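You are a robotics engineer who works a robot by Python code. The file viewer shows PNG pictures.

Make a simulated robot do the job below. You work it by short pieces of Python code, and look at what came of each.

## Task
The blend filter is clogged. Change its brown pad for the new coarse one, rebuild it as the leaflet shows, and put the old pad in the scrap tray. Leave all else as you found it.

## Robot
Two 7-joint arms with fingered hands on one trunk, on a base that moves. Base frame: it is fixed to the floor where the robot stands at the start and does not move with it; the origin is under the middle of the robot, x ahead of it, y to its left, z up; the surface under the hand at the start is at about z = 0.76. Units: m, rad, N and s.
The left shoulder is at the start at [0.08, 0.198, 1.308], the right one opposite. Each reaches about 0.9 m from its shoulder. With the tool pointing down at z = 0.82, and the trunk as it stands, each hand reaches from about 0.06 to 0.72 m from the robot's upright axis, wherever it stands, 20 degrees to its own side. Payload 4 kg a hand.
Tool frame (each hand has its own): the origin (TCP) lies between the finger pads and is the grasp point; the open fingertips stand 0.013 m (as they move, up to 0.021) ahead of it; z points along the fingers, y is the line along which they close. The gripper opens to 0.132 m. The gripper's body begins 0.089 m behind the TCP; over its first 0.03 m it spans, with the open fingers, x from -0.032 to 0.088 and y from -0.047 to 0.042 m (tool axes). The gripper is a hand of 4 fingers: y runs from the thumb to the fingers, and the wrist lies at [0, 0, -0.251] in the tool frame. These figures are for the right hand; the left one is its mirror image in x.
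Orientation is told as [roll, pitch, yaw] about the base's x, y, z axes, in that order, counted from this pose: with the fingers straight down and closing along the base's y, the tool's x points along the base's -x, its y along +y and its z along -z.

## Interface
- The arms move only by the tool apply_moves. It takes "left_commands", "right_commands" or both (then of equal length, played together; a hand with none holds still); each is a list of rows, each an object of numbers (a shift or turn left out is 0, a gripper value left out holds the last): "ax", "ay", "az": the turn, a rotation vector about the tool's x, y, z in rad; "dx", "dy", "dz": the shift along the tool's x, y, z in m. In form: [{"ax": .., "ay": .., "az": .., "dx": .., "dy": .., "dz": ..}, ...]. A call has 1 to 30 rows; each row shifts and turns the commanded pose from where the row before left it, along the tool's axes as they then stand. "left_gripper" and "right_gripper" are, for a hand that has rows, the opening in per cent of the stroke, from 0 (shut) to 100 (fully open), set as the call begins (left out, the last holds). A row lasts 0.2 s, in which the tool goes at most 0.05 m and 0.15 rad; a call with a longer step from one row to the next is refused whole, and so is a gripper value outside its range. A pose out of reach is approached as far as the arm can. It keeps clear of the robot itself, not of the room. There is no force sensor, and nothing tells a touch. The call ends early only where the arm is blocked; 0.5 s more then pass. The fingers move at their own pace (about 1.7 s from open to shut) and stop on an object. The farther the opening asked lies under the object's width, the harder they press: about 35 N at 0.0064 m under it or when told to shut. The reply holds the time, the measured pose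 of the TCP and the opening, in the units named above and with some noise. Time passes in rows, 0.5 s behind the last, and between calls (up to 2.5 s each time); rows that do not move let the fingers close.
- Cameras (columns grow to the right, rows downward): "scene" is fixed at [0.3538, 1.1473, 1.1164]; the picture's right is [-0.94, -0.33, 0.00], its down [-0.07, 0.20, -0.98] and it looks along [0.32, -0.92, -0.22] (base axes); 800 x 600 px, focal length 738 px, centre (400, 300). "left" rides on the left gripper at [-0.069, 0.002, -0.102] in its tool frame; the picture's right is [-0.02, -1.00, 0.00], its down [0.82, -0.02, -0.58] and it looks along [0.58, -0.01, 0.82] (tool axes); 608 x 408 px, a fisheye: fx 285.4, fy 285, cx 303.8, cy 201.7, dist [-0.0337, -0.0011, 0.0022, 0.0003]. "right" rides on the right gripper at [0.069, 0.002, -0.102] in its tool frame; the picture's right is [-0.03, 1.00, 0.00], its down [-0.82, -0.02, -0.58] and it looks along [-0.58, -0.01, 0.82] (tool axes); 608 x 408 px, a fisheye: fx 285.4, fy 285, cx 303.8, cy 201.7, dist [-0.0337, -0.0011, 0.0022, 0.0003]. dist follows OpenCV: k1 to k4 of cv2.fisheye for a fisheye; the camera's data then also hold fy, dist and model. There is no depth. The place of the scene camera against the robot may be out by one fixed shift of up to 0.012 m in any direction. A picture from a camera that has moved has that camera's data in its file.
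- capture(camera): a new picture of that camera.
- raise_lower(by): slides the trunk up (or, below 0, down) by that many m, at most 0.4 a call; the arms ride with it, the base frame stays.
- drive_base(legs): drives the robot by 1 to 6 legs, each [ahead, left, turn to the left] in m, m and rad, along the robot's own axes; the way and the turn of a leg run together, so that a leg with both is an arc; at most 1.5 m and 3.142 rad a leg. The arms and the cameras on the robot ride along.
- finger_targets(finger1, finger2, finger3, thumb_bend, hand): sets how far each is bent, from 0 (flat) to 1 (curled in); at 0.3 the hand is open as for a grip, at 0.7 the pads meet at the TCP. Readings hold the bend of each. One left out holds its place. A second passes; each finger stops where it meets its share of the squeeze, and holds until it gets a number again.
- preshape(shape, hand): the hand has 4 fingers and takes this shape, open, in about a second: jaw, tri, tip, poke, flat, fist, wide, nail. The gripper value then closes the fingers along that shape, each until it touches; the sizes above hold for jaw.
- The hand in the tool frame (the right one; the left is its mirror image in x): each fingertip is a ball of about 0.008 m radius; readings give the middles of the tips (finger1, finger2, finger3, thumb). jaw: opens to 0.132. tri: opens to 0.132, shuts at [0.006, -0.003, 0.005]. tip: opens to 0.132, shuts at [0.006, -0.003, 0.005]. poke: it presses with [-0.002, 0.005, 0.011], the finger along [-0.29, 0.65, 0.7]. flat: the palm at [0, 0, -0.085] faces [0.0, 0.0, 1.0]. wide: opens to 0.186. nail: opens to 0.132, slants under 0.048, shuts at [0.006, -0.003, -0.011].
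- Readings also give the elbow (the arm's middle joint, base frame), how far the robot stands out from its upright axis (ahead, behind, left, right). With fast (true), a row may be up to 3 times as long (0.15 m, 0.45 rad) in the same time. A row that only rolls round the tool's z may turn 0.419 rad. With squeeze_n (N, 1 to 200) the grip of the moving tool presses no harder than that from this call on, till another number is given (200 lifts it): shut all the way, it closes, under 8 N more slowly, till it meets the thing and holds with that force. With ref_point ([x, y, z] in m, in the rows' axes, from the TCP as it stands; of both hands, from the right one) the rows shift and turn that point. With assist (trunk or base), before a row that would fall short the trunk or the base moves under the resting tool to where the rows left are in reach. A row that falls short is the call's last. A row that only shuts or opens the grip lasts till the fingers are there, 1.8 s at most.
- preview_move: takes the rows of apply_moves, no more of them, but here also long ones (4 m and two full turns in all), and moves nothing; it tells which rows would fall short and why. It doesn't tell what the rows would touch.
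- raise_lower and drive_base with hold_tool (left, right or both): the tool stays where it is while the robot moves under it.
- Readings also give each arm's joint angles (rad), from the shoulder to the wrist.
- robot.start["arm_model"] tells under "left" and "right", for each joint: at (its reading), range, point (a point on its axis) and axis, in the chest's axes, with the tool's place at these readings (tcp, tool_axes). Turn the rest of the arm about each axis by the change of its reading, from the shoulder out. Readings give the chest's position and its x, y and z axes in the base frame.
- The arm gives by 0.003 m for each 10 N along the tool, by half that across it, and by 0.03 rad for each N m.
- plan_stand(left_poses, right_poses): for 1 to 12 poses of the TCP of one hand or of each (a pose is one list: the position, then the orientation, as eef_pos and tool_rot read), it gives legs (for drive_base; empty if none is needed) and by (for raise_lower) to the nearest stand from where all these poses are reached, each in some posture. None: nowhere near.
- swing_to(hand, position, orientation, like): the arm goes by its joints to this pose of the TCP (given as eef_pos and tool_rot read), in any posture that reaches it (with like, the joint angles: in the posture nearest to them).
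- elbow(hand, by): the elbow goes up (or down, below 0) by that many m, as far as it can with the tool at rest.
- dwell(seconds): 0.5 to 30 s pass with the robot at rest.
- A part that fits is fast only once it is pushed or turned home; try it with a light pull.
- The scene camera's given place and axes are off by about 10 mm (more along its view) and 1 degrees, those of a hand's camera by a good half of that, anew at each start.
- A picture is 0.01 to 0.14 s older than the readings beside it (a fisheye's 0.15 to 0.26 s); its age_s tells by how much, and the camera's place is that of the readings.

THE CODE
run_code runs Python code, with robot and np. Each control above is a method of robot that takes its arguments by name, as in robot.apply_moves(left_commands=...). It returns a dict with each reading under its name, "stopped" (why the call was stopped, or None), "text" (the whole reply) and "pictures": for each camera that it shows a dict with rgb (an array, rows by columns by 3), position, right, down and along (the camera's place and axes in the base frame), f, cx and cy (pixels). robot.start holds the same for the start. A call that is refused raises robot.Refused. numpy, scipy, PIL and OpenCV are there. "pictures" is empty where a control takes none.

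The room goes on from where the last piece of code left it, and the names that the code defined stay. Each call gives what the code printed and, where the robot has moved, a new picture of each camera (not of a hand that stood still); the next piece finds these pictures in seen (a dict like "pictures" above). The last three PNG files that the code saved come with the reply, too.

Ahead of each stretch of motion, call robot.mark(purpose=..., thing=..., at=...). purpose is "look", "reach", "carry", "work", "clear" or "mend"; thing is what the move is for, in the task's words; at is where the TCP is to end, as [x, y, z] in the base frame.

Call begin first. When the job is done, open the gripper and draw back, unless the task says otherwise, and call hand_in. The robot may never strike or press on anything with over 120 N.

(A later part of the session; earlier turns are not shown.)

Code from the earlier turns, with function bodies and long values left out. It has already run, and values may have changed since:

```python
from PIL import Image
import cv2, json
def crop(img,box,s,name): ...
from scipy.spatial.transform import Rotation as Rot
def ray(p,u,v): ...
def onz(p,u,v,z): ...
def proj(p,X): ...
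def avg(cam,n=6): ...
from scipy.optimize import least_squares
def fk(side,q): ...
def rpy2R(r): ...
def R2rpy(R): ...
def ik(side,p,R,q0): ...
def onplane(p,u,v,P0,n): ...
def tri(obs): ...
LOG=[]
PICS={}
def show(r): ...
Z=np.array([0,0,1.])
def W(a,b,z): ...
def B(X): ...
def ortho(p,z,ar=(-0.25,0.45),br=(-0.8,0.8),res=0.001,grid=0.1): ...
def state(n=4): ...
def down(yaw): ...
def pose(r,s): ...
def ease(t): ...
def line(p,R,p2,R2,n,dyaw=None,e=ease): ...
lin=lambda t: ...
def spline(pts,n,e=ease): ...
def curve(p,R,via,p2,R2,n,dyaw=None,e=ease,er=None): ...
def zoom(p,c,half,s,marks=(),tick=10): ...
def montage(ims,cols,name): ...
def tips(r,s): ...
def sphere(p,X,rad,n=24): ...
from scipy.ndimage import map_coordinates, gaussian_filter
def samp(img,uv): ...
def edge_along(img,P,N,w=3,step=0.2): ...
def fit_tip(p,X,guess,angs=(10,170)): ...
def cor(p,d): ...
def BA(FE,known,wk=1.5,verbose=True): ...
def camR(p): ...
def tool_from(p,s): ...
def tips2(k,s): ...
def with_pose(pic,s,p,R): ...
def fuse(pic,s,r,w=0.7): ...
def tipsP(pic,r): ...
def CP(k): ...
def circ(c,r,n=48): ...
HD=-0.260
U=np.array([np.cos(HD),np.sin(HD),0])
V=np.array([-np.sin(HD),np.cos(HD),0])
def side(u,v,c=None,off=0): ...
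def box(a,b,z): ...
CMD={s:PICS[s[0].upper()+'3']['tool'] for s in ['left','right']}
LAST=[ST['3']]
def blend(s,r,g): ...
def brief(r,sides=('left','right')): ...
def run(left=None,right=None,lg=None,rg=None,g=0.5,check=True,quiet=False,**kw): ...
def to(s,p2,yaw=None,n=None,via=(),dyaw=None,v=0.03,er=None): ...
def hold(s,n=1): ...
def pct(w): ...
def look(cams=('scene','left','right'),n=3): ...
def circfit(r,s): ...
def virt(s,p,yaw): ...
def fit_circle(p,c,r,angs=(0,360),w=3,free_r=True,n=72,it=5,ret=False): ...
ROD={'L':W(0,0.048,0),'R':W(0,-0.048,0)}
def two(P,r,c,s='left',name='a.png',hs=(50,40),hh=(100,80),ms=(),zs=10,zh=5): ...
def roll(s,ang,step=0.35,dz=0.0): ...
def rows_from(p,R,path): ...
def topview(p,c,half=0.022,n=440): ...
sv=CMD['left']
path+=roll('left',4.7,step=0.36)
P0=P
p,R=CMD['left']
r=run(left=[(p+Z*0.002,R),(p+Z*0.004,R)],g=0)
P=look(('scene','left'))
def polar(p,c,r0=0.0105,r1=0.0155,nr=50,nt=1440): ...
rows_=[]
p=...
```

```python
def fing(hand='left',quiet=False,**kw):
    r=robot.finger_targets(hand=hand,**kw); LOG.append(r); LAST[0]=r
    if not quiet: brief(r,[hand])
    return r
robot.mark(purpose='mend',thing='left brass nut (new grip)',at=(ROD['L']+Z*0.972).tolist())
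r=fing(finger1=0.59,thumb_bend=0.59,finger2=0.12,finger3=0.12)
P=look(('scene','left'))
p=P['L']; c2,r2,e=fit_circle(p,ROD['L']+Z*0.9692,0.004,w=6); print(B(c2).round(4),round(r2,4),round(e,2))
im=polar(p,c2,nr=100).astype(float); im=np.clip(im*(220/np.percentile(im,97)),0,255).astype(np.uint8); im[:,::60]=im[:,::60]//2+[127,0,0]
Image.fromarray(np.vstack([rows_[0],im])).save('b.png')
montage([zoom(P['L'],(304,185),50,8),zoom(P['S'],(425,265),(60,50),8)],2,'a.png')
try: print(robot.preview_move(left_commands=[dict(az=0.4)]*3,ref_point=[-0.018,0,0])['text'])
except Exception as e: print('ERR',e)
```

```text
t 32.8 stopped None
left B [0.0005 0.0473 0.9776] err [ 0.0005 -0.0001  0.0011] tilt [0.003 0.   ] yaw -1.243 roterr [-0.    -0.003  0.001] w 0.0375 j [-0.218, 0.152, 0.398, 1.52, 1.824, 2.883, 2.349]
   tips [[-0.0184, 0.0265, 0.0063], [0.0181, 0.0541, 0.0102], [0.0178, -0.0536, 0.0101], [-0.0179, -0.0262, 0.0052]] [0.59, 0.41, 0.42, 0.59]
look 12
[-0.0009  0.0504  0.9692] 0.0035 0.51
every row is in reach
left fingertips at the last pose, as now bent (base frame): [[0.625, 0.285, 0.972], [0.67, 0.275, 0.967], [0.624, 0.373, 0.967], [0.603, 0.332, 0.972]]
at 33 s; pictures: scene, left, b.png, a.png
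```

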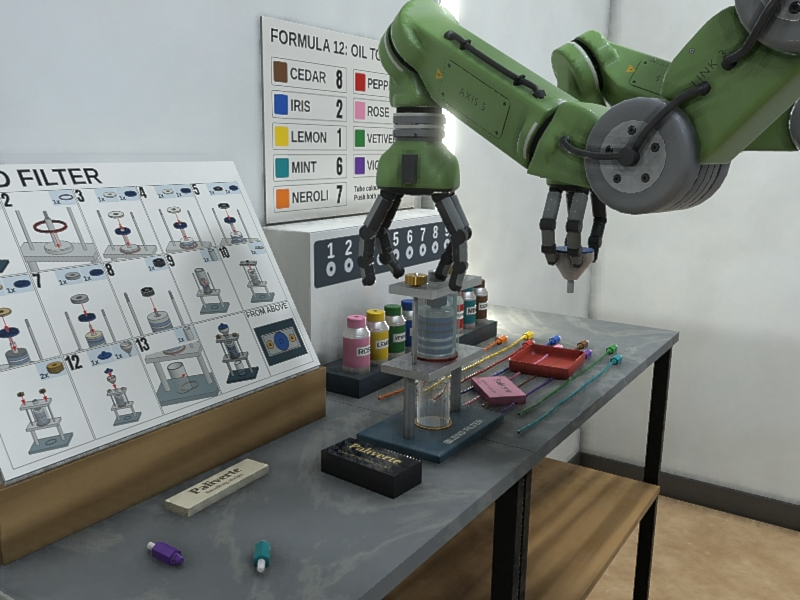

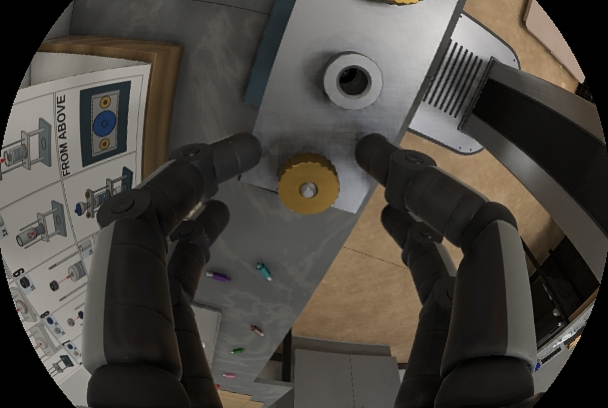

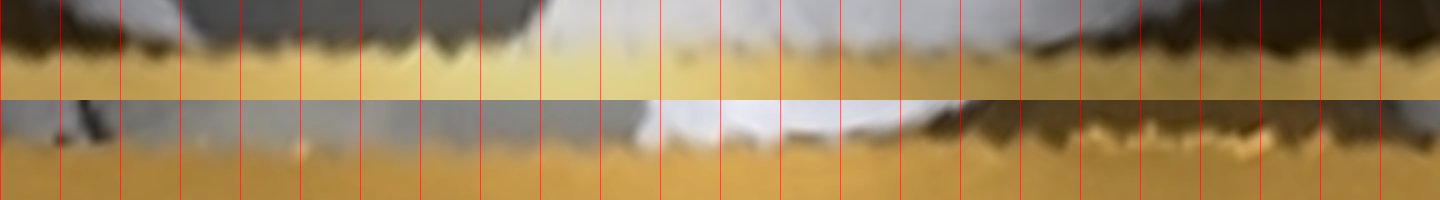

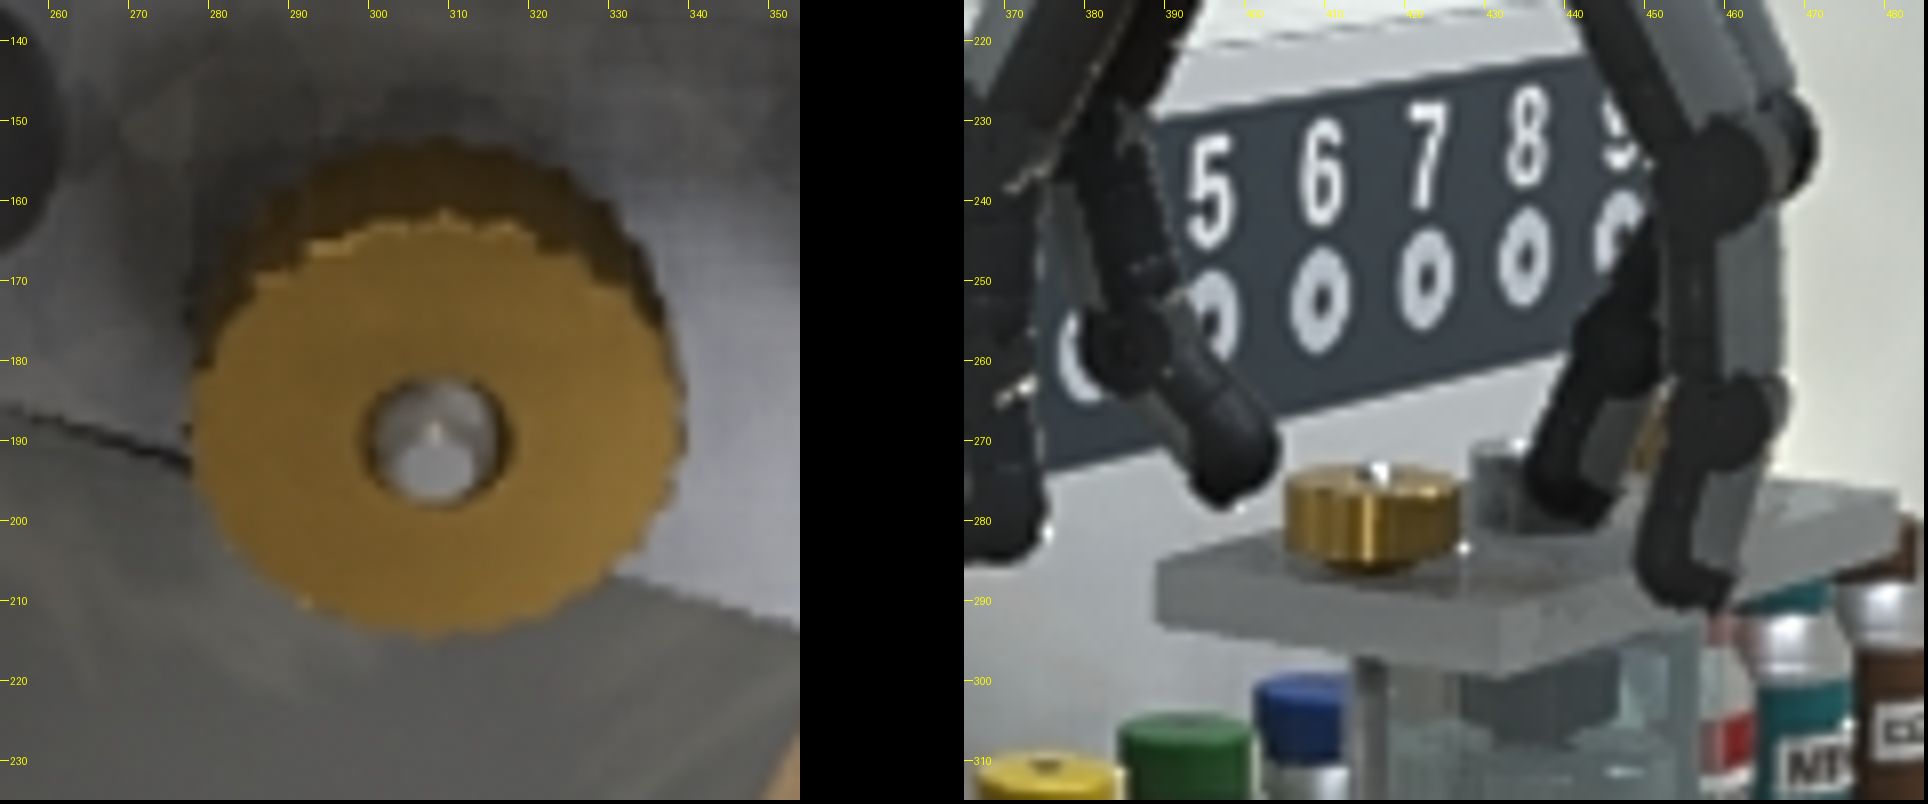

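```python
S12=avg('scene',8)
montage([zoom(PICS['S0'],(420,282),(36,20),20,tick=5),zoom(S12,(420,282),(36,20),20,tick=5)],1,'a.png')
def shift(a,b,box):
    x0,y0,x1,y1=box; A=cv2.cvtColor(a,cv2.COLOR_RGB2GRAY).astype(np.float32); Bm=cv2.cvtColor(b,cv2.COLOR_RGB2GRAY).astype(np.float32)
    yy,xx=np.mgrid[y0:y1,x0:x1]; t=A[y0:y1,x0:x1]; t=(t-t.mean())/t.std()
    def f(d):
        s=map_coordinates(Bm,[yy+d[1],xx+d[0]],order=3,prefilter=False); return ((s-s.mean())/s.std()-t).ravel()
    return least_squares(f,[0.1,0.1],diff_step=None,x_scale=1).x.round(2)
for nm,bx in dict(base=(430,448,450,466),platcorner=(376,360,390,376),plate=(383,280,396,298),rod=(408,345,420,368),bottle=(342,312,368,332)).items(): print(nm,shift(PICS['S0']['rgb'],S12['rgb'],bx))
for im in [PICS['S0']['rgb'],S12['rgb']]:
    y=(im[268:292,407:413,0].astype(float)-im[268:292,407:413,2]).mean(1); print(y.round())
```

```text
base [0.04 0.06]
platcorner [ 0.03 -0.09]
plate [ 0.69 -0.51]
rod [0.04 0.03]
bottle [0.02 0.02]
[-8. -8. -8. -8. -6.  4. 20. 36. 49. 62. 71. 75. 74. 75. 74. 70. 57. 36. 17.  5. -1. -4. -4. -5.]
[-8. -8. -7. -6.  2. 18. 34. 44. 51. 59. 63. 64. 64. 63. 61. 54. 40. 23. 10.  3. -2. -3. -3. -3.]
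at 33 s; pictures: a.png
```

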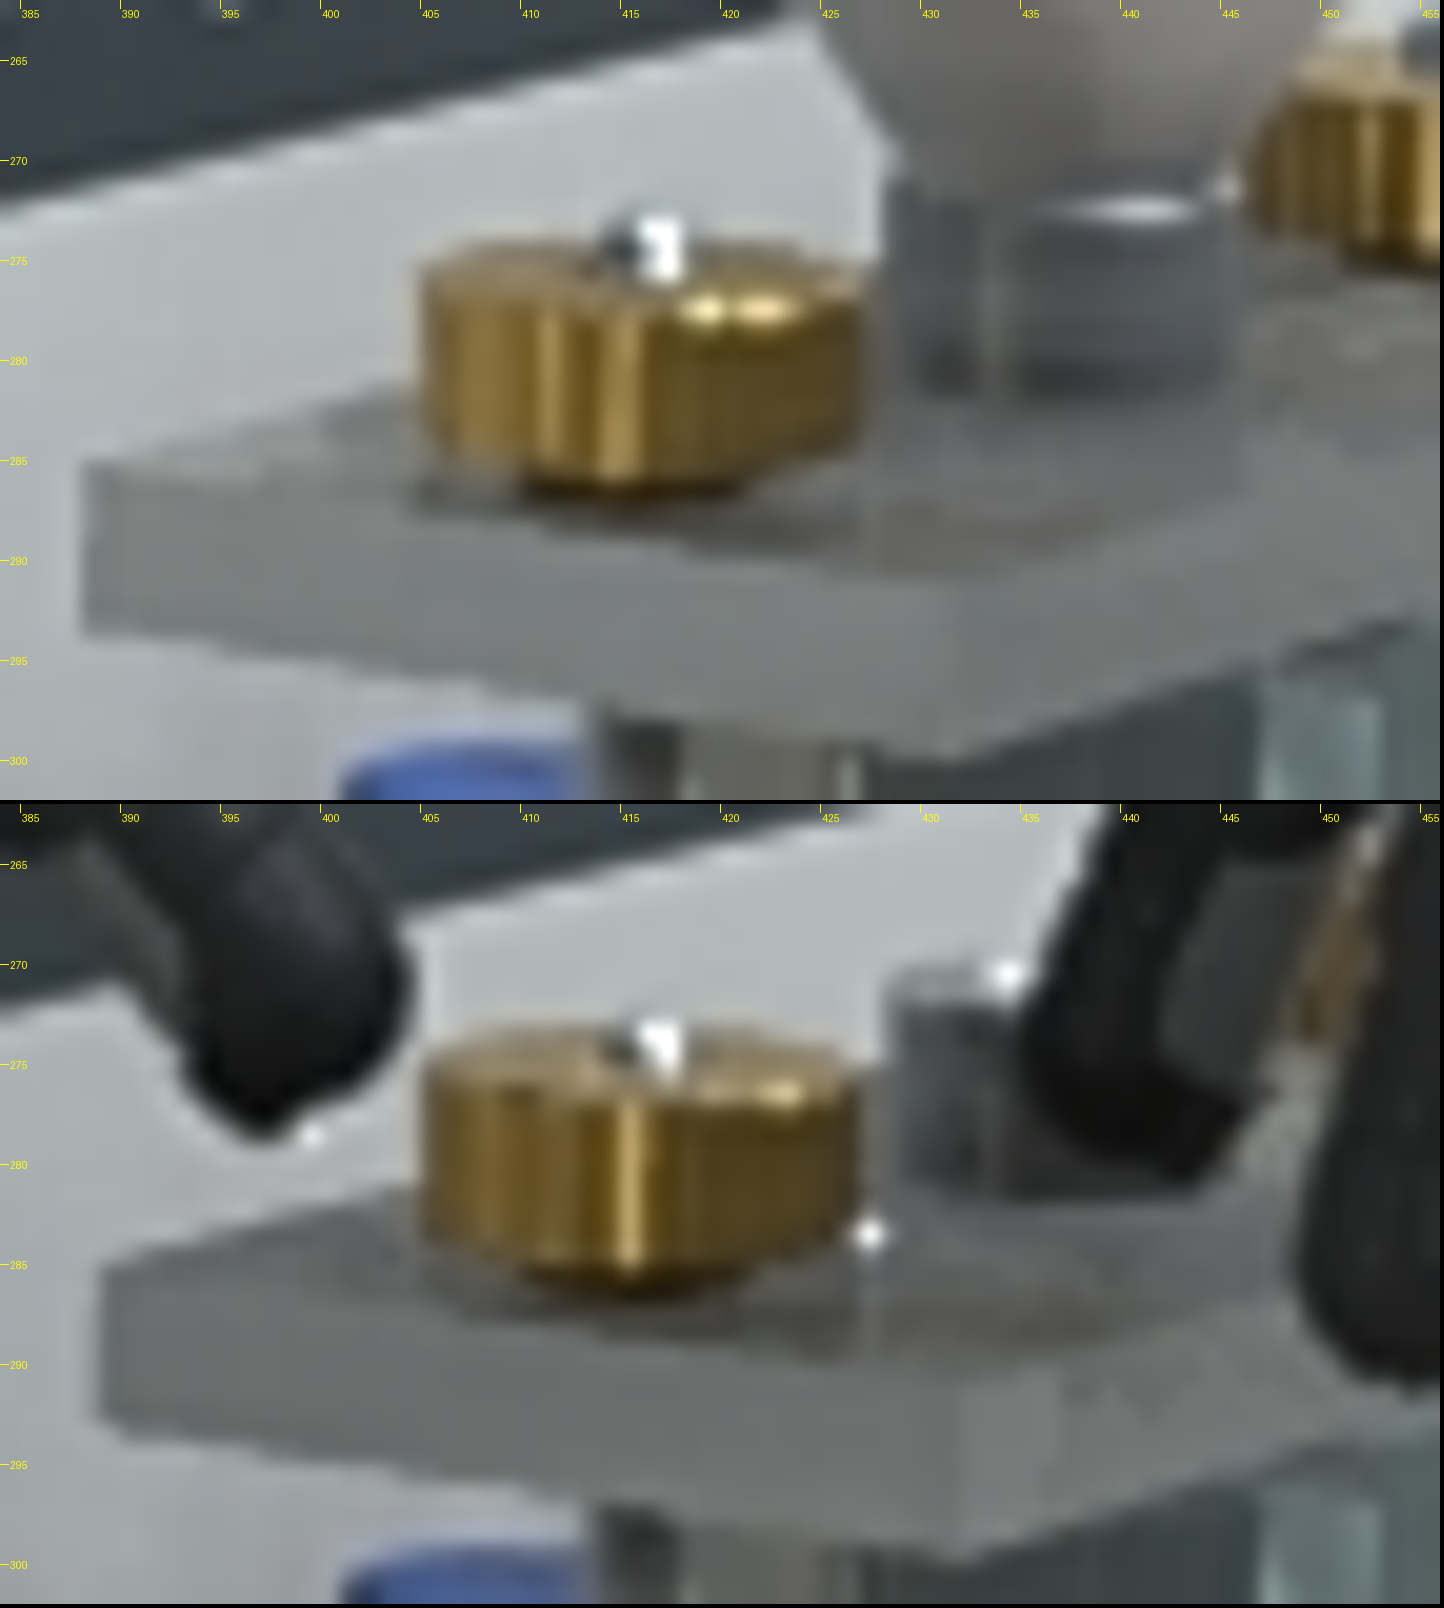

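```python
def yaw_of(s): return (R2rpy(CMD[s][1])[2]-HD+np.pi)%(2*np.pi)-np.pi
def twist(s,p2,ang,wait=1,step=0.41,R_end=None):
    """wait rows, one row that shifts and rolls a little, then pure rolls; ang>0 is counter-clockwise from above"""
    p,R=CMD[s]; path=[(p,R)]*wait
    y=R2rpy(R)[2]; a0=np.sign(ang)*0.13
    R1=down(y+a0); path.append((np.array(p2),R1))
    n=int(np.ceil(abs(ang-a0)/step))
    for i in range(1,n+1): path.append((np.array(p2),R1@Rot.from_rotvec([0,0,-(ang-a0)*i/n]).as_matrix()))
    return path
robot.mark(purpose='work',thing='left brass nut (unscrew)',at=(ROD['L']+Z*0.975).tolist())
r=run(left=twist('left',ROD['L']+Z*0.9725,-5.6),lg=pct(0.021),g=0.3)
Pa=look(('scene','left'))
r=run(left=twist('left',ROD['L']+Z*0.9755,5.6),lg=0,squeeze_n=25,g=0)
P=look(('scene','left'))
montage([zoom(Pa['L'],(304,185),50,8),zoom(P['L'],(304,185),50,8),zoom(Pa['S'],(425,280),(50,30),8),zoom(P['S'],(425,280),(50,30),8)],2,'a.png')
```

```text
t 37.9 stopped None
left B [0.0001 0.0488 0.9734] err [0.0001 0.0008 0.0009] tilt [-0.006 -0.003] yaw -0.563 roterr [-0.006  0.002 -0.003] w 0.0219 j [-0.211, -0.246, 1.304, 0.728, 2.351, 2.232, -2.74]
   tips [[-0.0178, 0.0177, 0.0048], [0.0181, 0.0175, 0.0056], [0.0168, -0.0179, 0.0056], [-0.018, -0.0185, 0.005]] [0.64, 0.64, 0.64, 0.63]
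look 13
t 42.2 stopped None
left B [0.0013 0.0474 0.9745] err [ 0.0013 -0.0006 -0.001 ] tilt [0.002 0.001] yaw -1.235 roterr [ 0.001 -0.002  0.009] w 0.0001 j [-0.218, 0.171, 0.339, 1.548, 1.869, 2.834, 2.403]
   tips [[-0.0177, 0.0014, 0.0037], [0.0179, 0.0043, 0.004], [0.018, -0.0043, 0.004], [-0.0193, -0.0036, 0.0025]] [0.72, 0.72, 0.71, 0.73]
look 14
at 42 s; pictures: scene, left, a.png
```

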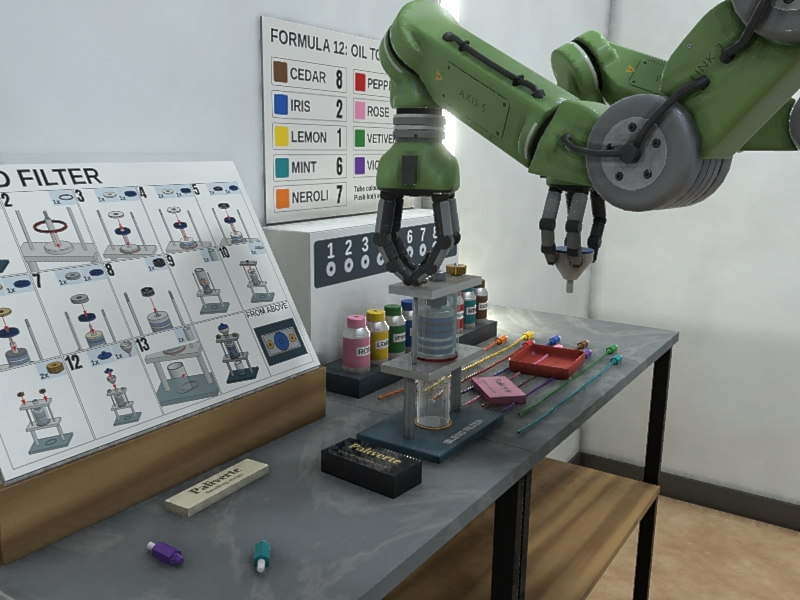

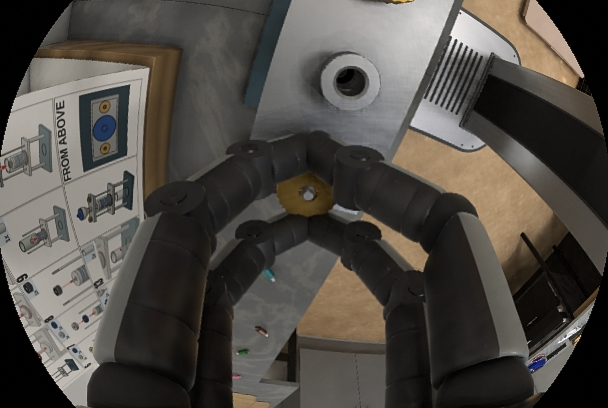

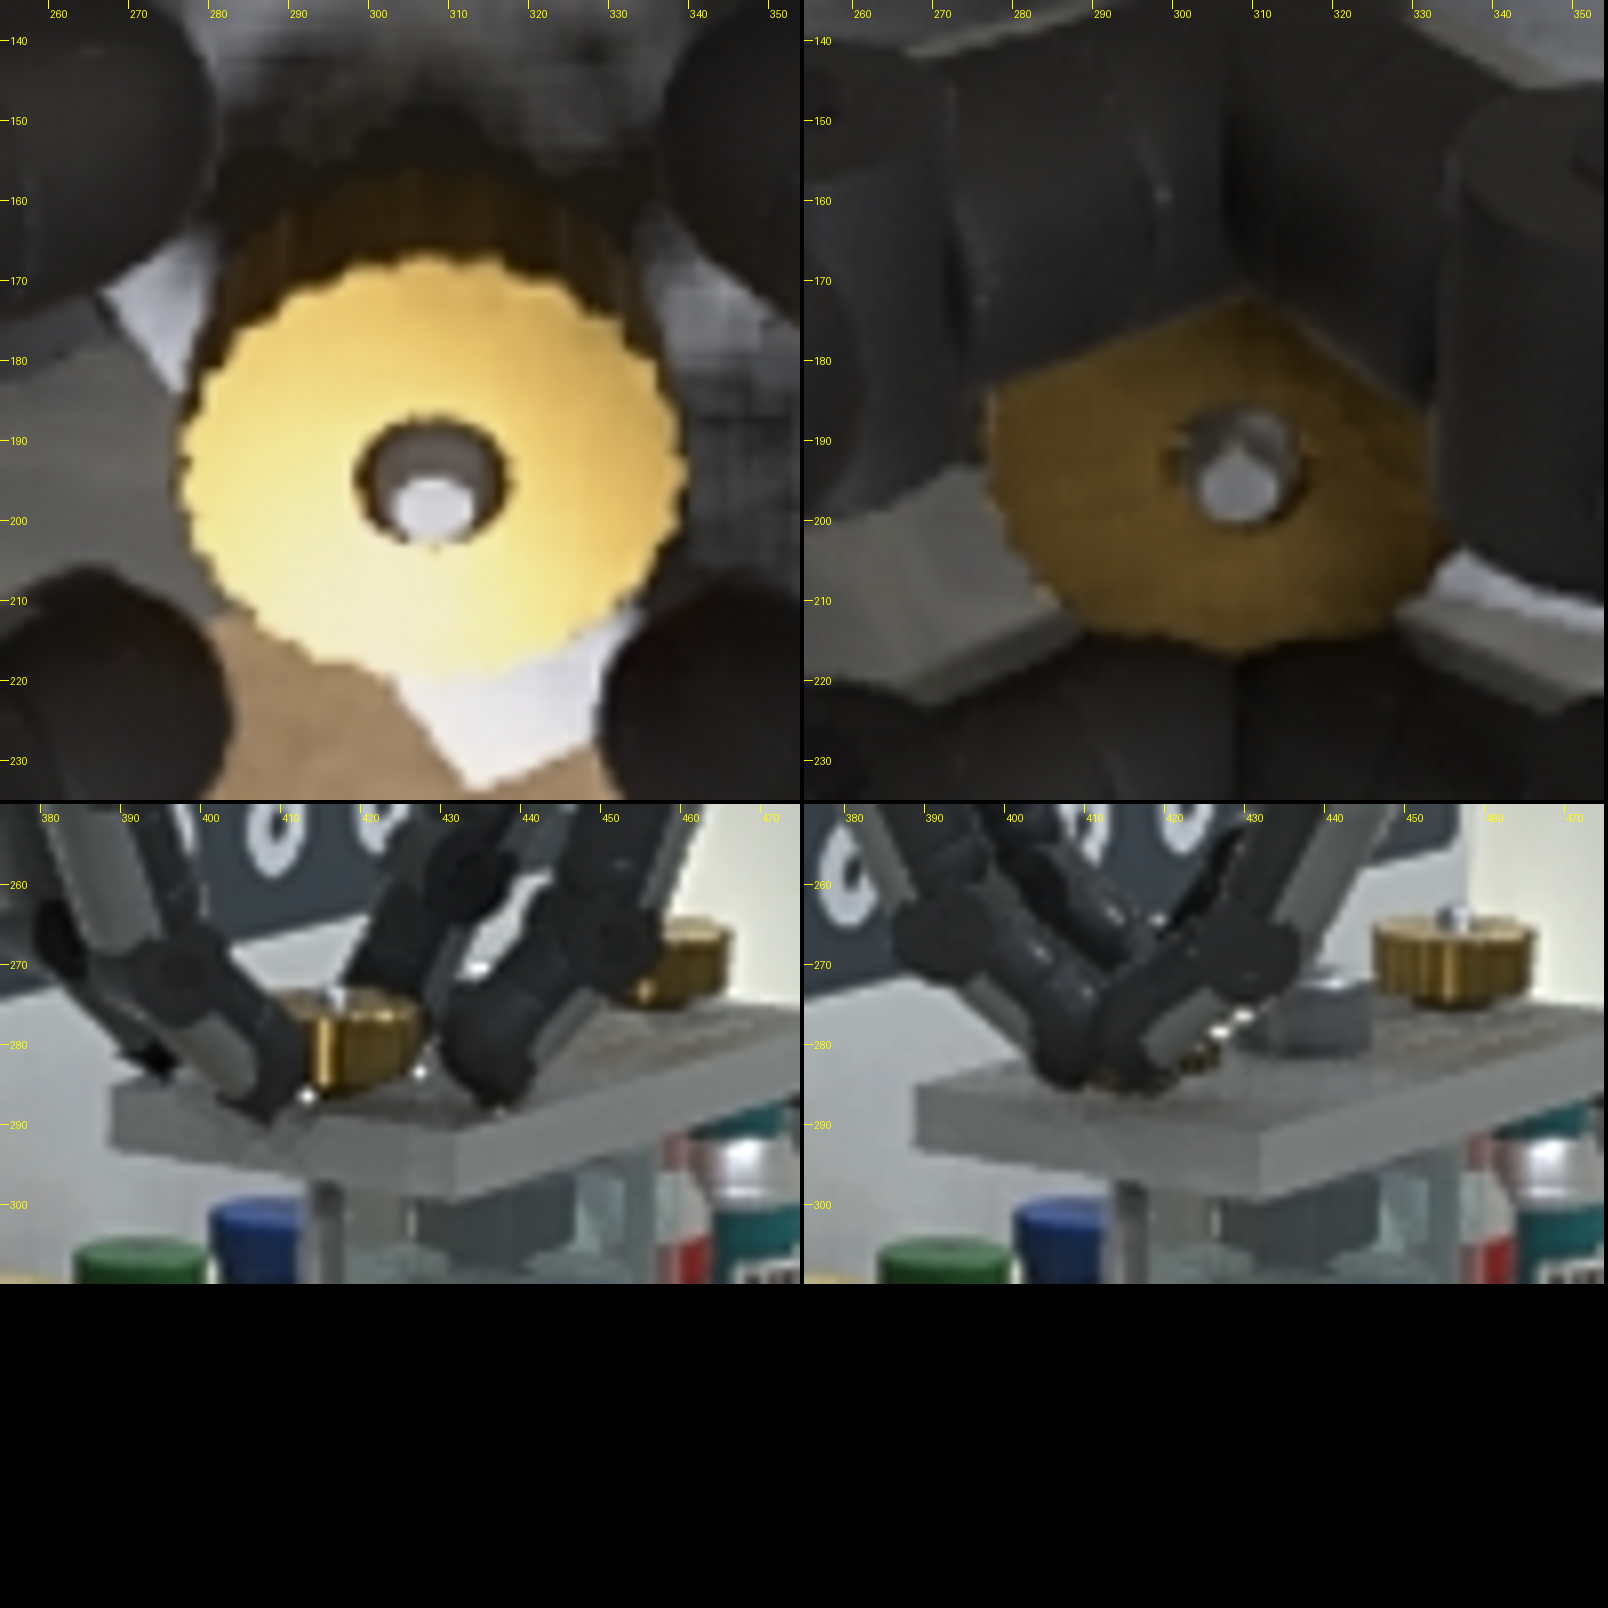

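```python
def nut_bottom(S,cols=(414,421),rows=(255,292)):
    im=S['rgb'].astype(float); y=(im[rows[0]:rows[1],cols[0]:cols[1],0]-im[rows[0]:rows[1],cols[0]:cols[1],2]).mean(1); return y.round().astype(int)
def stroke(rod,z,pull=0.003,ang=5.6,show=True):
    r=run(left=twist('left',ROD[rod]+Z*z,-ang),lg=pct(0.021),g=0.3,quiet=True)
    Pa=look(('scene','left'),2)
    r=run(left=twist('left',ROD[rod]+Z*(z+pull),ang),lg=0,squeeze_n=25,g=0)
    P=look(('scene','left'),2)
    c=proj(P['S'],ROD[rod]+Z*0.967)[0]
    ims=[zoom(Pa['L'],(304,190),36,7),zoom(P['L'],(304,190),36,7),zoom(Pa['S'],c,(36,36),7),zoom(P['S'],c,(36,36),7)]
    return ims,Pa,P
ims,Pa,P=stroke('L',0.9735); montage(ims,4,'a.png')
```

```text
look 15
t 50.8 stopped None
left B [0.0006 0.0472 0.9772] err [ 0.0006 -0.0008  0.0007] tilt [-0.002  0.   ] yaw -1.241 roterr [-0.     0.002  0.004] w 0.0 j [-0.216, 0.162, 0.354, 1.525, 1.911, 2.791, 2.438]
   tips [[-0.0178, 0.0035, 0.0022], [0.0182, 0.0033, 0.0032], [0.018, -0.0026, 0.0033], [-0.0195, -0.0031, 0.0027]] [0.72, 0.72, 0.73, 0.72]
look 16
at 51 s; pictures: scene
```

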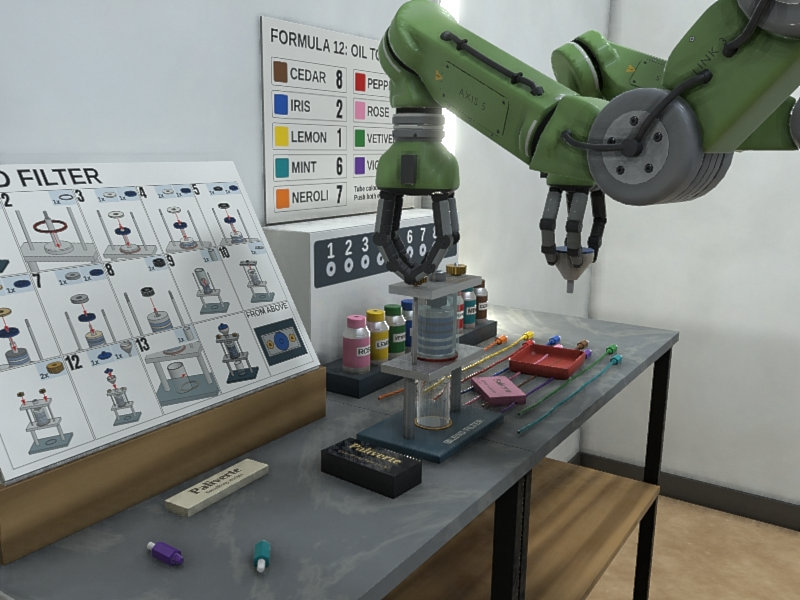

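View /workdir/runs/start0/a.png

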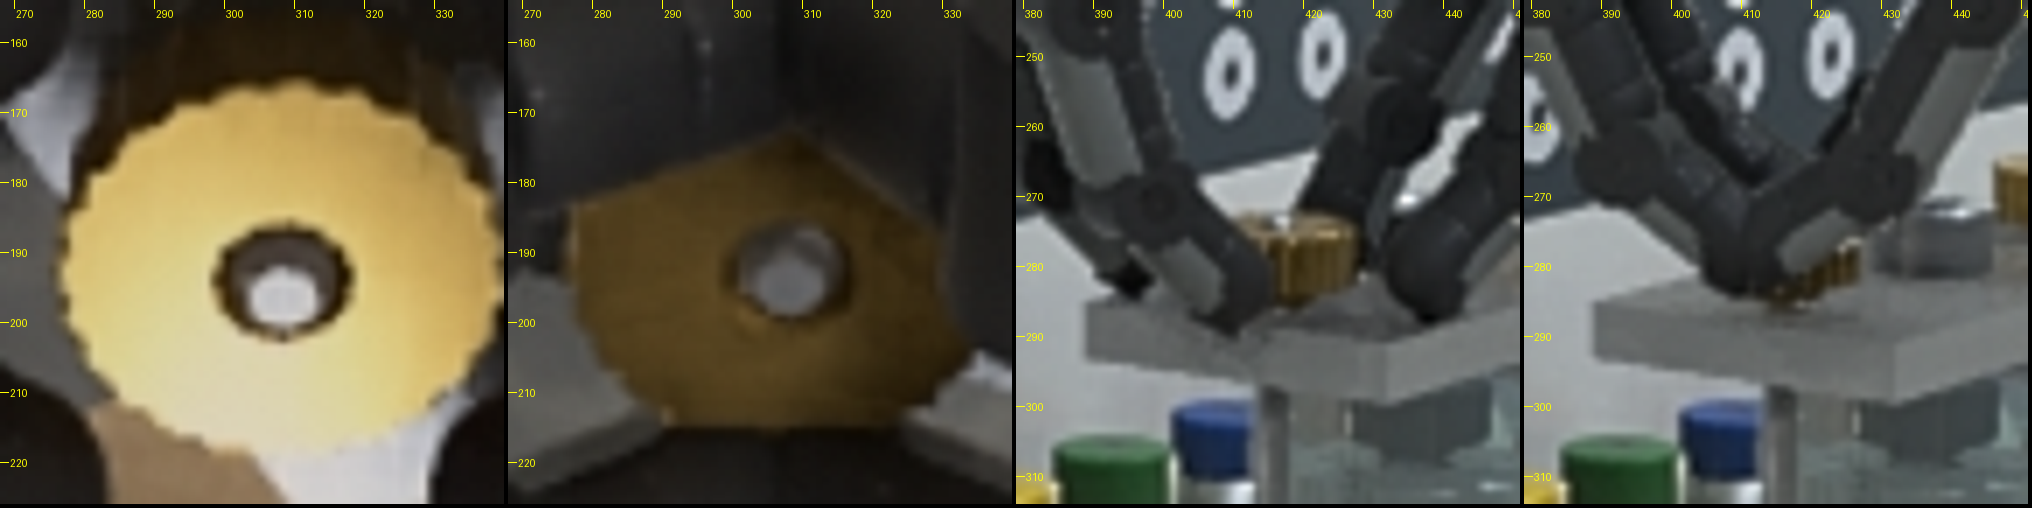

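```python
FN=[0]
def fn(): FN[0]+=1; return f'p{FN[0]}.png'
def ringscore(img,c,rx,ry,sign=None):
    t=np.linspace(0,2*np.pi,40,endpoint=False); D=np.stack([np.cos(t),np.sin(t)],1)
    a=samp(img,c[:,None,:]+D*[rx-0.9,ry-0.9]); b=samp(img,c[:,None,:]+D*[rx+0.9,ry+0.9])
    return a,b
def nut_hole(p,g=(308,194),w=7):
    img=p['rgb']; xs=np.arange(-w,w+.01,0.25); C=np.stack(np.meshgrid(g[0]+xs,g[1]+xs),-1).reshape(-1,2)
    x0,y0=int(g[0])-25,int(g[1])-25; sub=img[y0:y0+50,x0:x0+50]
    a,b=ringscore(sub,C-[x0,y0],9.6,7.9); s=((b[...,0]-b[...,2])-(a[...,0]-a[...,2])).mean(1); h=C[s.argmax()]
    C=np.stack(np.meshgrid(h[0]+np.arange(-2,2.01,0.25),h[1]+np.arange(-8,7.01,0.2)),-1).reshape(-1,2)
    a,b=ringscore(sub,C-[x0,y0],5.0,4.2); s=np.sqrt(np.clip(a[...,2]-b[...,2],0,None)).mean(1); t=C[s.argmax()]
    return h,t
for k in ['L8','L9','L10','L11','L12','L13','L14','L15','L16']:
    h,t=nut_hole(PICS[k]); print(k,h,t.round(1),'tip above nut top mm',round((t[1]-h[1])/1.33,2))
```

```text
L8 [307.25 191.75] [307.  196.2] tip above nut top mm 3.31
L9 [311.5 197. ] [312.2 201.4] tip above nut top mm 3.31
L10 [309.25 195.75] [309.5 199.6] tip above nut top mm 2.86
L11 [310.5  193.25] [310.8 196.6] tip above nut top mm 2.56
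L12 [308.75 190.  ] [308.5 193.4] tip above nut top mm 2.56
L13 [308.25 194.75] [308.2 198.4] tip above nut top mm 2.71
L14 [309. 193.] [308.5 196.2] tip above nut top mm 2.41
L15 [309.   193.75] [308.5 196.6] tip above nut top mm 2.11
L16 [309.  192.5] [308.2 194.9] tip above nut top mm 1.8
at 51 s; pictures: none, as the robot has not moved
```

```python
ims,Pa,P=stroke('L',0.9735,pull=0.002)
for k in ['S15','S17']: print(k,shift(PICS['S13']['rgb'],PICS[k]['rgb'],(417,270,427,288)))
for k in ['L17','L18']:
    h,t=nut_hole(PICS[k]); print(k,h,t.round(1),'tip above nut top mm',round((t[1]-h[1])/1.33,2))
montage([i.resize((400,400)) for i in ims],4,fn())
```

```text
look 17
t 59.4 stopped None
left B [0.0013 0.0473 0.9747] err [ 0.0013 -0.0007 -0.0008] tilt [-0.001  0.005] yaw -1.238 roterr [0.005 0.001 0.007] w 0.0002 j [-0.218, 0.183, 0.307, 1.548, 1.922, 2.779, 2.454]
   tips [[-0.0183, 0.0026, 0.0025], [0.0177, 0.003, 0.0033], [0.018, -0.0032, 0.0033], [-0.0186, -0.0029, 0.0042]] [0.72, 0.72, 0.72, 0.71]
look 18
S15 [ 0.96 -0.68]
S17 [ 0.31 -1.17]
L17 [307.75 194.5 ] [307.2 196.5] tip above nut top mm 1.5
L18 [308.5  195.25] [308.2 196.6] tip above nut top mm 1.05
at 59 s; pictures: scene, p1.png
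```

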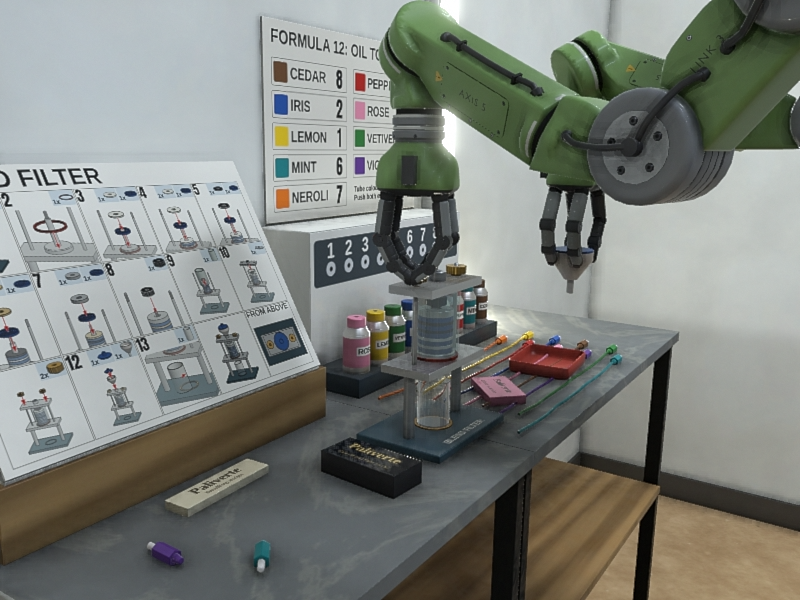

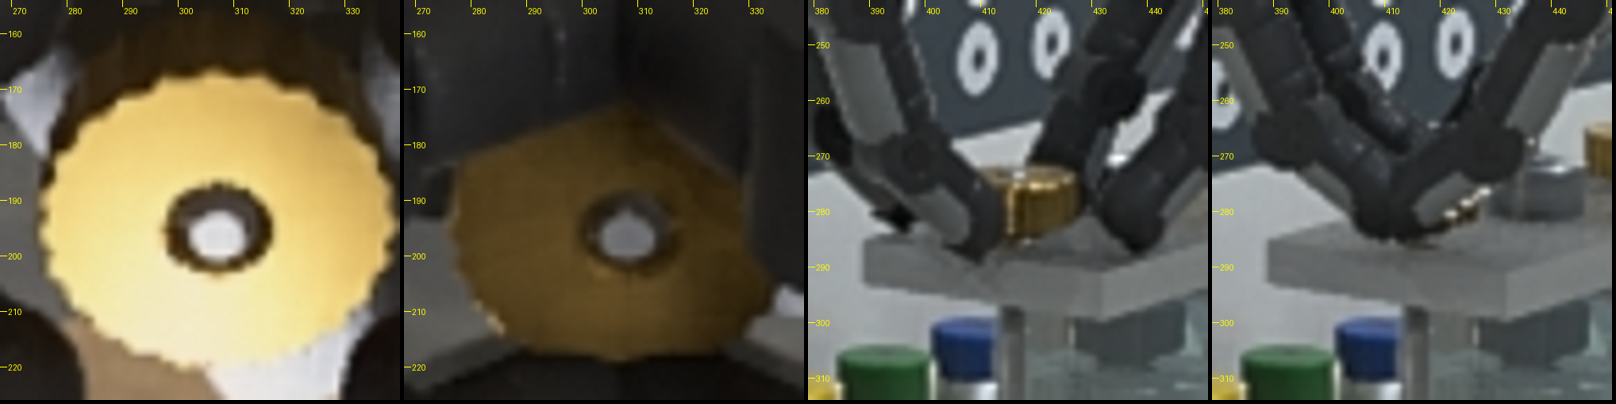

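```python
Y0=-0.70; Y1=5.45
def stroke(rod,z,pull=0.002,y0=None,y1=None):
    y0=Y0 if y0 is None else y0; y1=Y1 if y1 is None else y1
    cur=yaw_of('left')%(2*np.pi)
    r=run(left=twist('left',ROD[rod]+Z*z,y0-cur),lg=pct(0.021),g=0.3,quiet=True)
    Pa=look(('scene','left'),2); j0=r['left_joint angles'][6]
    r=run(left=twist('left',ROD[rod]+Z*(z+pull),y1-y0),lg=0,squeeze_n=25,g=0,quiet=True)
    P=look(('scene','left'),2)
    c=proj(P['S'],ROD[rod]+Z*0.97)[0]
    ims=[zoom(Pa['L'],(304,190),30,5),zoom(P['L'],(304,190),30,5),zoom(Pa['S'],c,(25,25),6),zoom(P['S'],c,(25,25),6)]
    m=[(lambda h,t:(h,round((t[1]-h[1])/1.33,2)))(*nut_hole(q['L'])) for q in (Pa,P)]
    print('t',r['t'],'j7',j0,r['left_joint angles'][6],'B',B(r['left_eef_pos']).round(4),m)
    return ims,m
allims=[]; TURN={'L':5.33+5.6*3}
for i in range(3):
    ims,m=stroke('L',0.9740+0.0008*i); allims+=ims; TURN['L']+=Y1-Y0
    if m[0][1]-m[1][1]>1.3: break
montage(allims,4,fn())
```

```text
look 19
look 20
t 68.6 j7 -2.852 2.819 B [0.0018 0.0485 0.9755] [(array([307.5, 197.5]), np.float64(0.3)), (array([307.5 , 195.75]), np.float64(-0.75))]
look 21
look 22
t 77.6 j7 -2.885 2.761 B [0.0003 0.0474 0.9772] [(array([308.  , 198.25]), np.float64(-0.75)), (array([309. , 200.5]), np.float64(-5.26))]
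at 78 s; pictures: scene, left, p2.png
```

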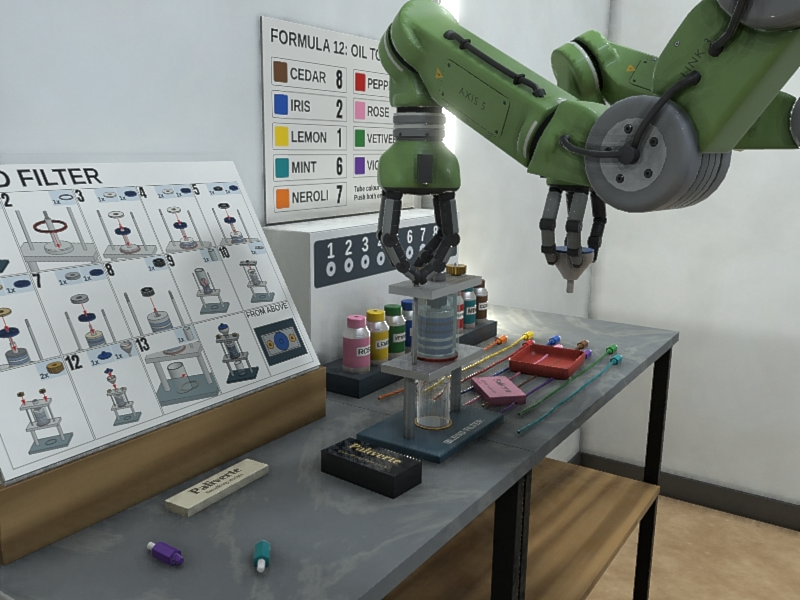

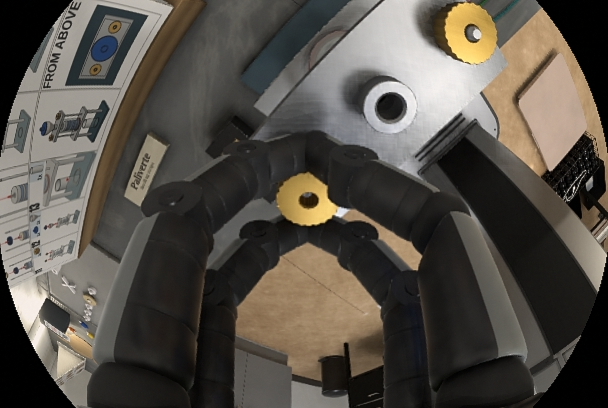

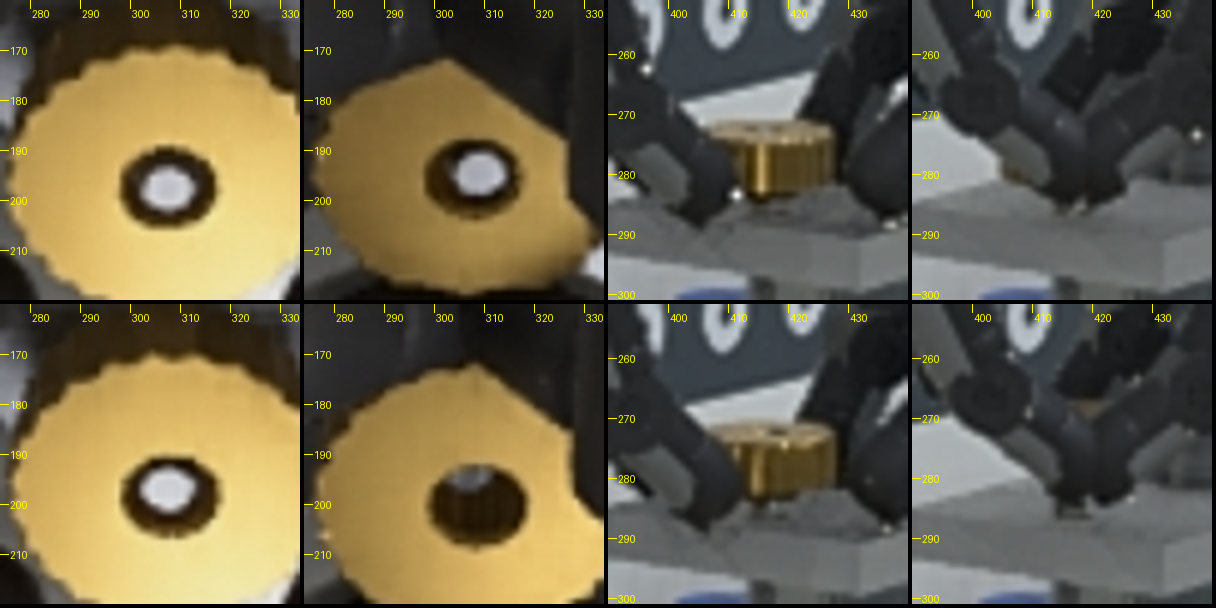

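```python
im=np.vstack([ortho(CP('L3'),0.76,ar=(-0.16,0.2),br=(-0.2,0.7),res=0.0008,grid=0.05),ortho(CP('S0'),0.76,ar=(-0.16,0.2),br=(-0.2,0.7),res=0.0008,grid=0.05)])
Image.fromarray(im).save(fn())
robot.mark(purpose='carry',thing='left brass nut',at=W(-0.08,0.30,0.773).tolist())
r=run(left=to('left',ROD['L']+Z*0.995,n=3),g=0.3)
P=look(('scene','left'),2)
montage([zoom(P['L'],(304,190),50,5),zoom(P['S'],(420,262),(50,40),6)],2,fn())
```

```text
t 78.7 stopped None
left B [0.0005 0.0492 0.9962] err [0.0005 0.0012 0.0012] tilt [0.001 0.004] yaw -0.837 roterr [ 0.004  0.001 -0.002] w 0.0001 j [-0.216, 0.103, 0.513, 1.449, 1.826, 2.882, 2.756]
   tips [[-0.0186, 0.0029, 0.0055], [0.018, 0.0022, 0.0051], [0.0181, -0.0039, 0.0037], [-0.0194, -0.0027, 0.0047]] [0.72, 0.72, 0.72, 0.7]
look 23
at 79 s; pictures: scene, left, p3.png, p4.png
```

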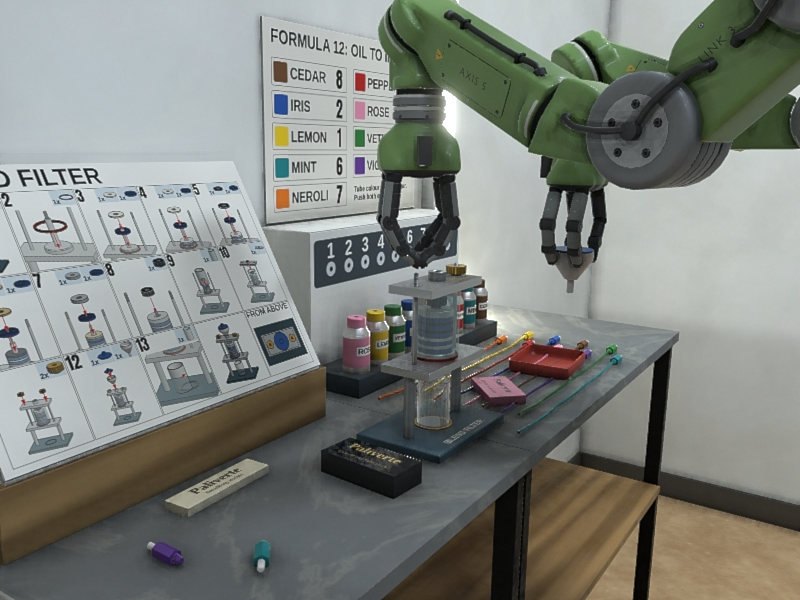

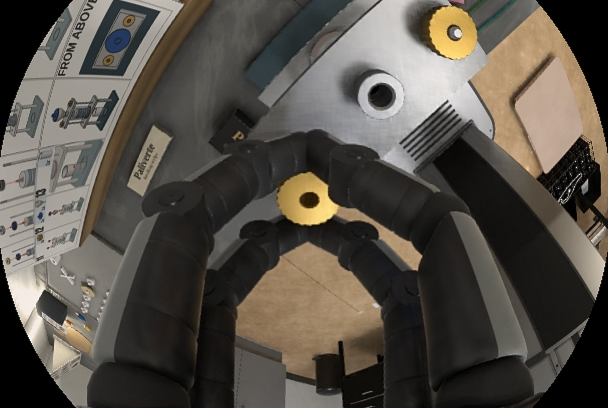

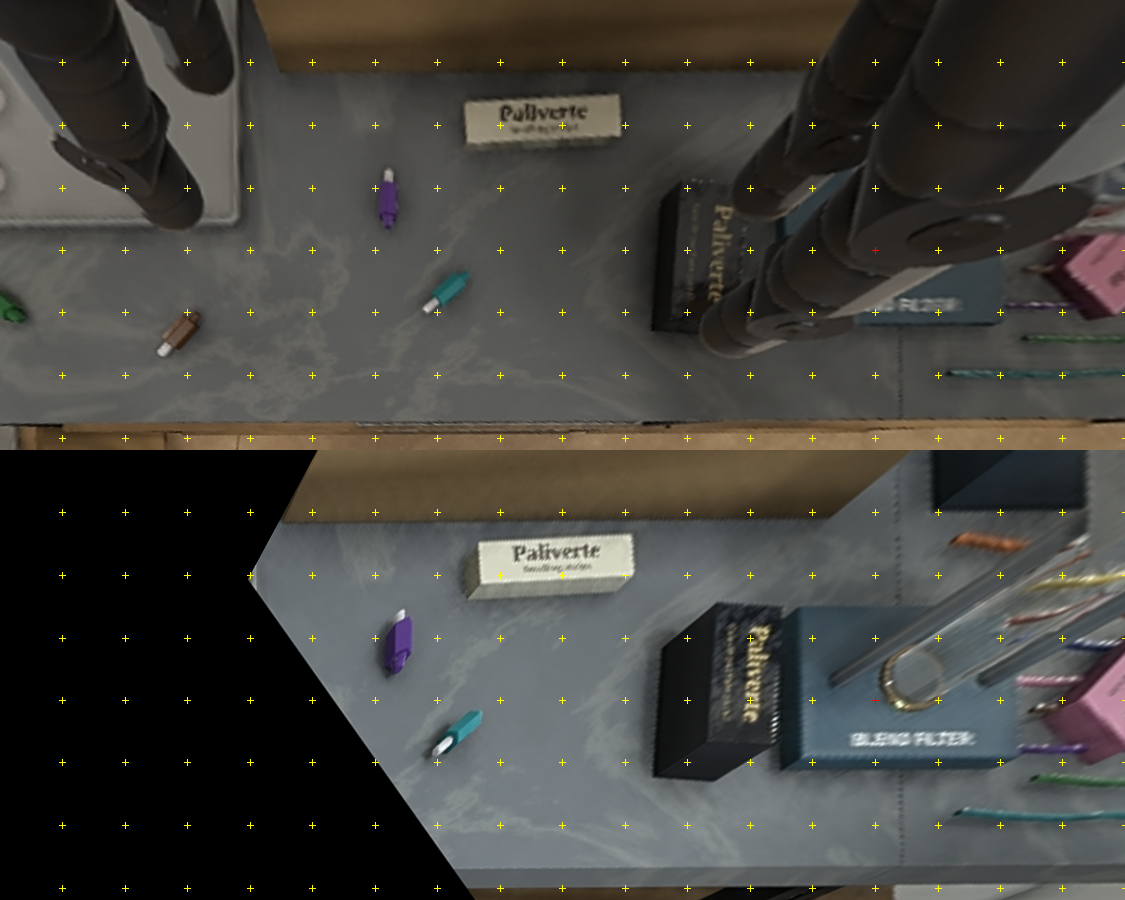

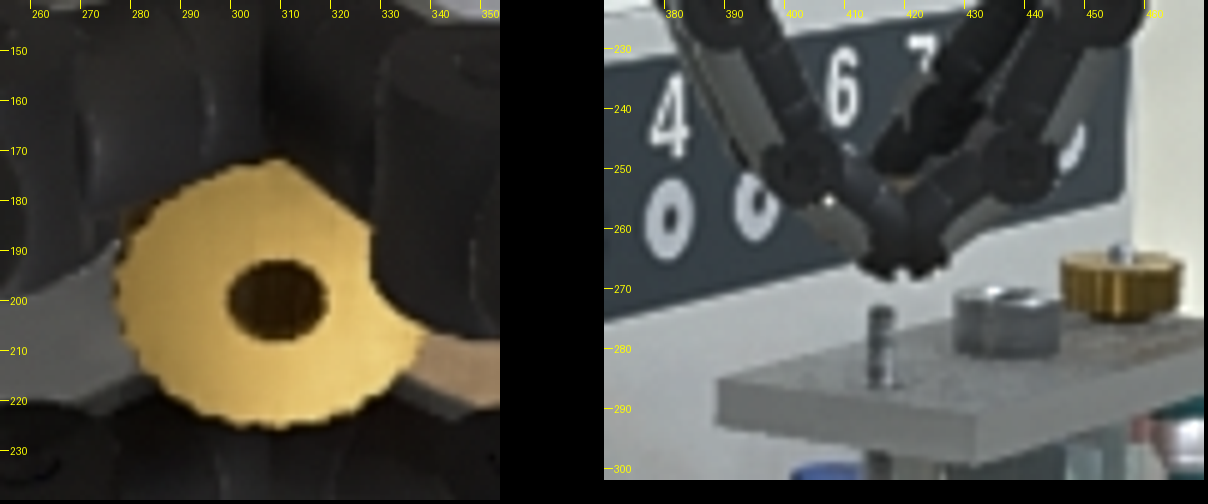

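```python
PARK={'nutL':W(-0.09,0.305,0),'nutR':W(-0.09,0.235,0)}
YW=[5.45]
def goto(p2,yaw,via=(),n=None,v=0.03):
    """left hand; yaw is counted without wrapping"""
    cur=YW[0]+((yaw_of('left')-YW[0]+np.pi)%(2*np.pi)-np.pi); YW[0]=yaw
    return to('left',p2,yaw,via=via,dyaw=yaw-cur,n=n,v=v)
def chain(*fs):
    sv=CMD['left']; path=[]
    for f in fs:
        path+=f(); CMD['left']=path[-1]
    CMD['left']=sv; return path
r=run(left=goto(PARK['nutL']+Z*0.785,2.6,via=[W(-0.04,0.16,0.97),PARK['nutL']+Z*0.84]))
P=look(('scene','left'),2)
c=proj(P['S'],PARK['nutL']+Z*0.775)[0]
montage([zoom(P['L'],(304,190),50,5),zoom(P['S'],c,(60,40),6,[sphere(P['S'],t,0.008) for t in tips(r,'left')])],2,fn())
```

```text
t 84.2 stopped None
left B [-0.0889  0.3051  0.7852] err [0.0011 0.0001 0.0002] tilt [-0.001 -0.002] yaw 2.604 roterr [0.002 0.001 0.004] w 0.0001 j [0.457, -0.096, 0.442, 1.119, 2.597, 1.761, 0.012]
   tips [[-0.0179, 0.0045, 0.004], [0.018, 0.0019, 0.0036], [0.0181, -0.0039, 0.0037], [-0.0194, -0.0027, 0.0047]] [0.72, 0.72, 0.72, 0.7]
look 24
at 84 s; pictures: scene, left, p5.png
```

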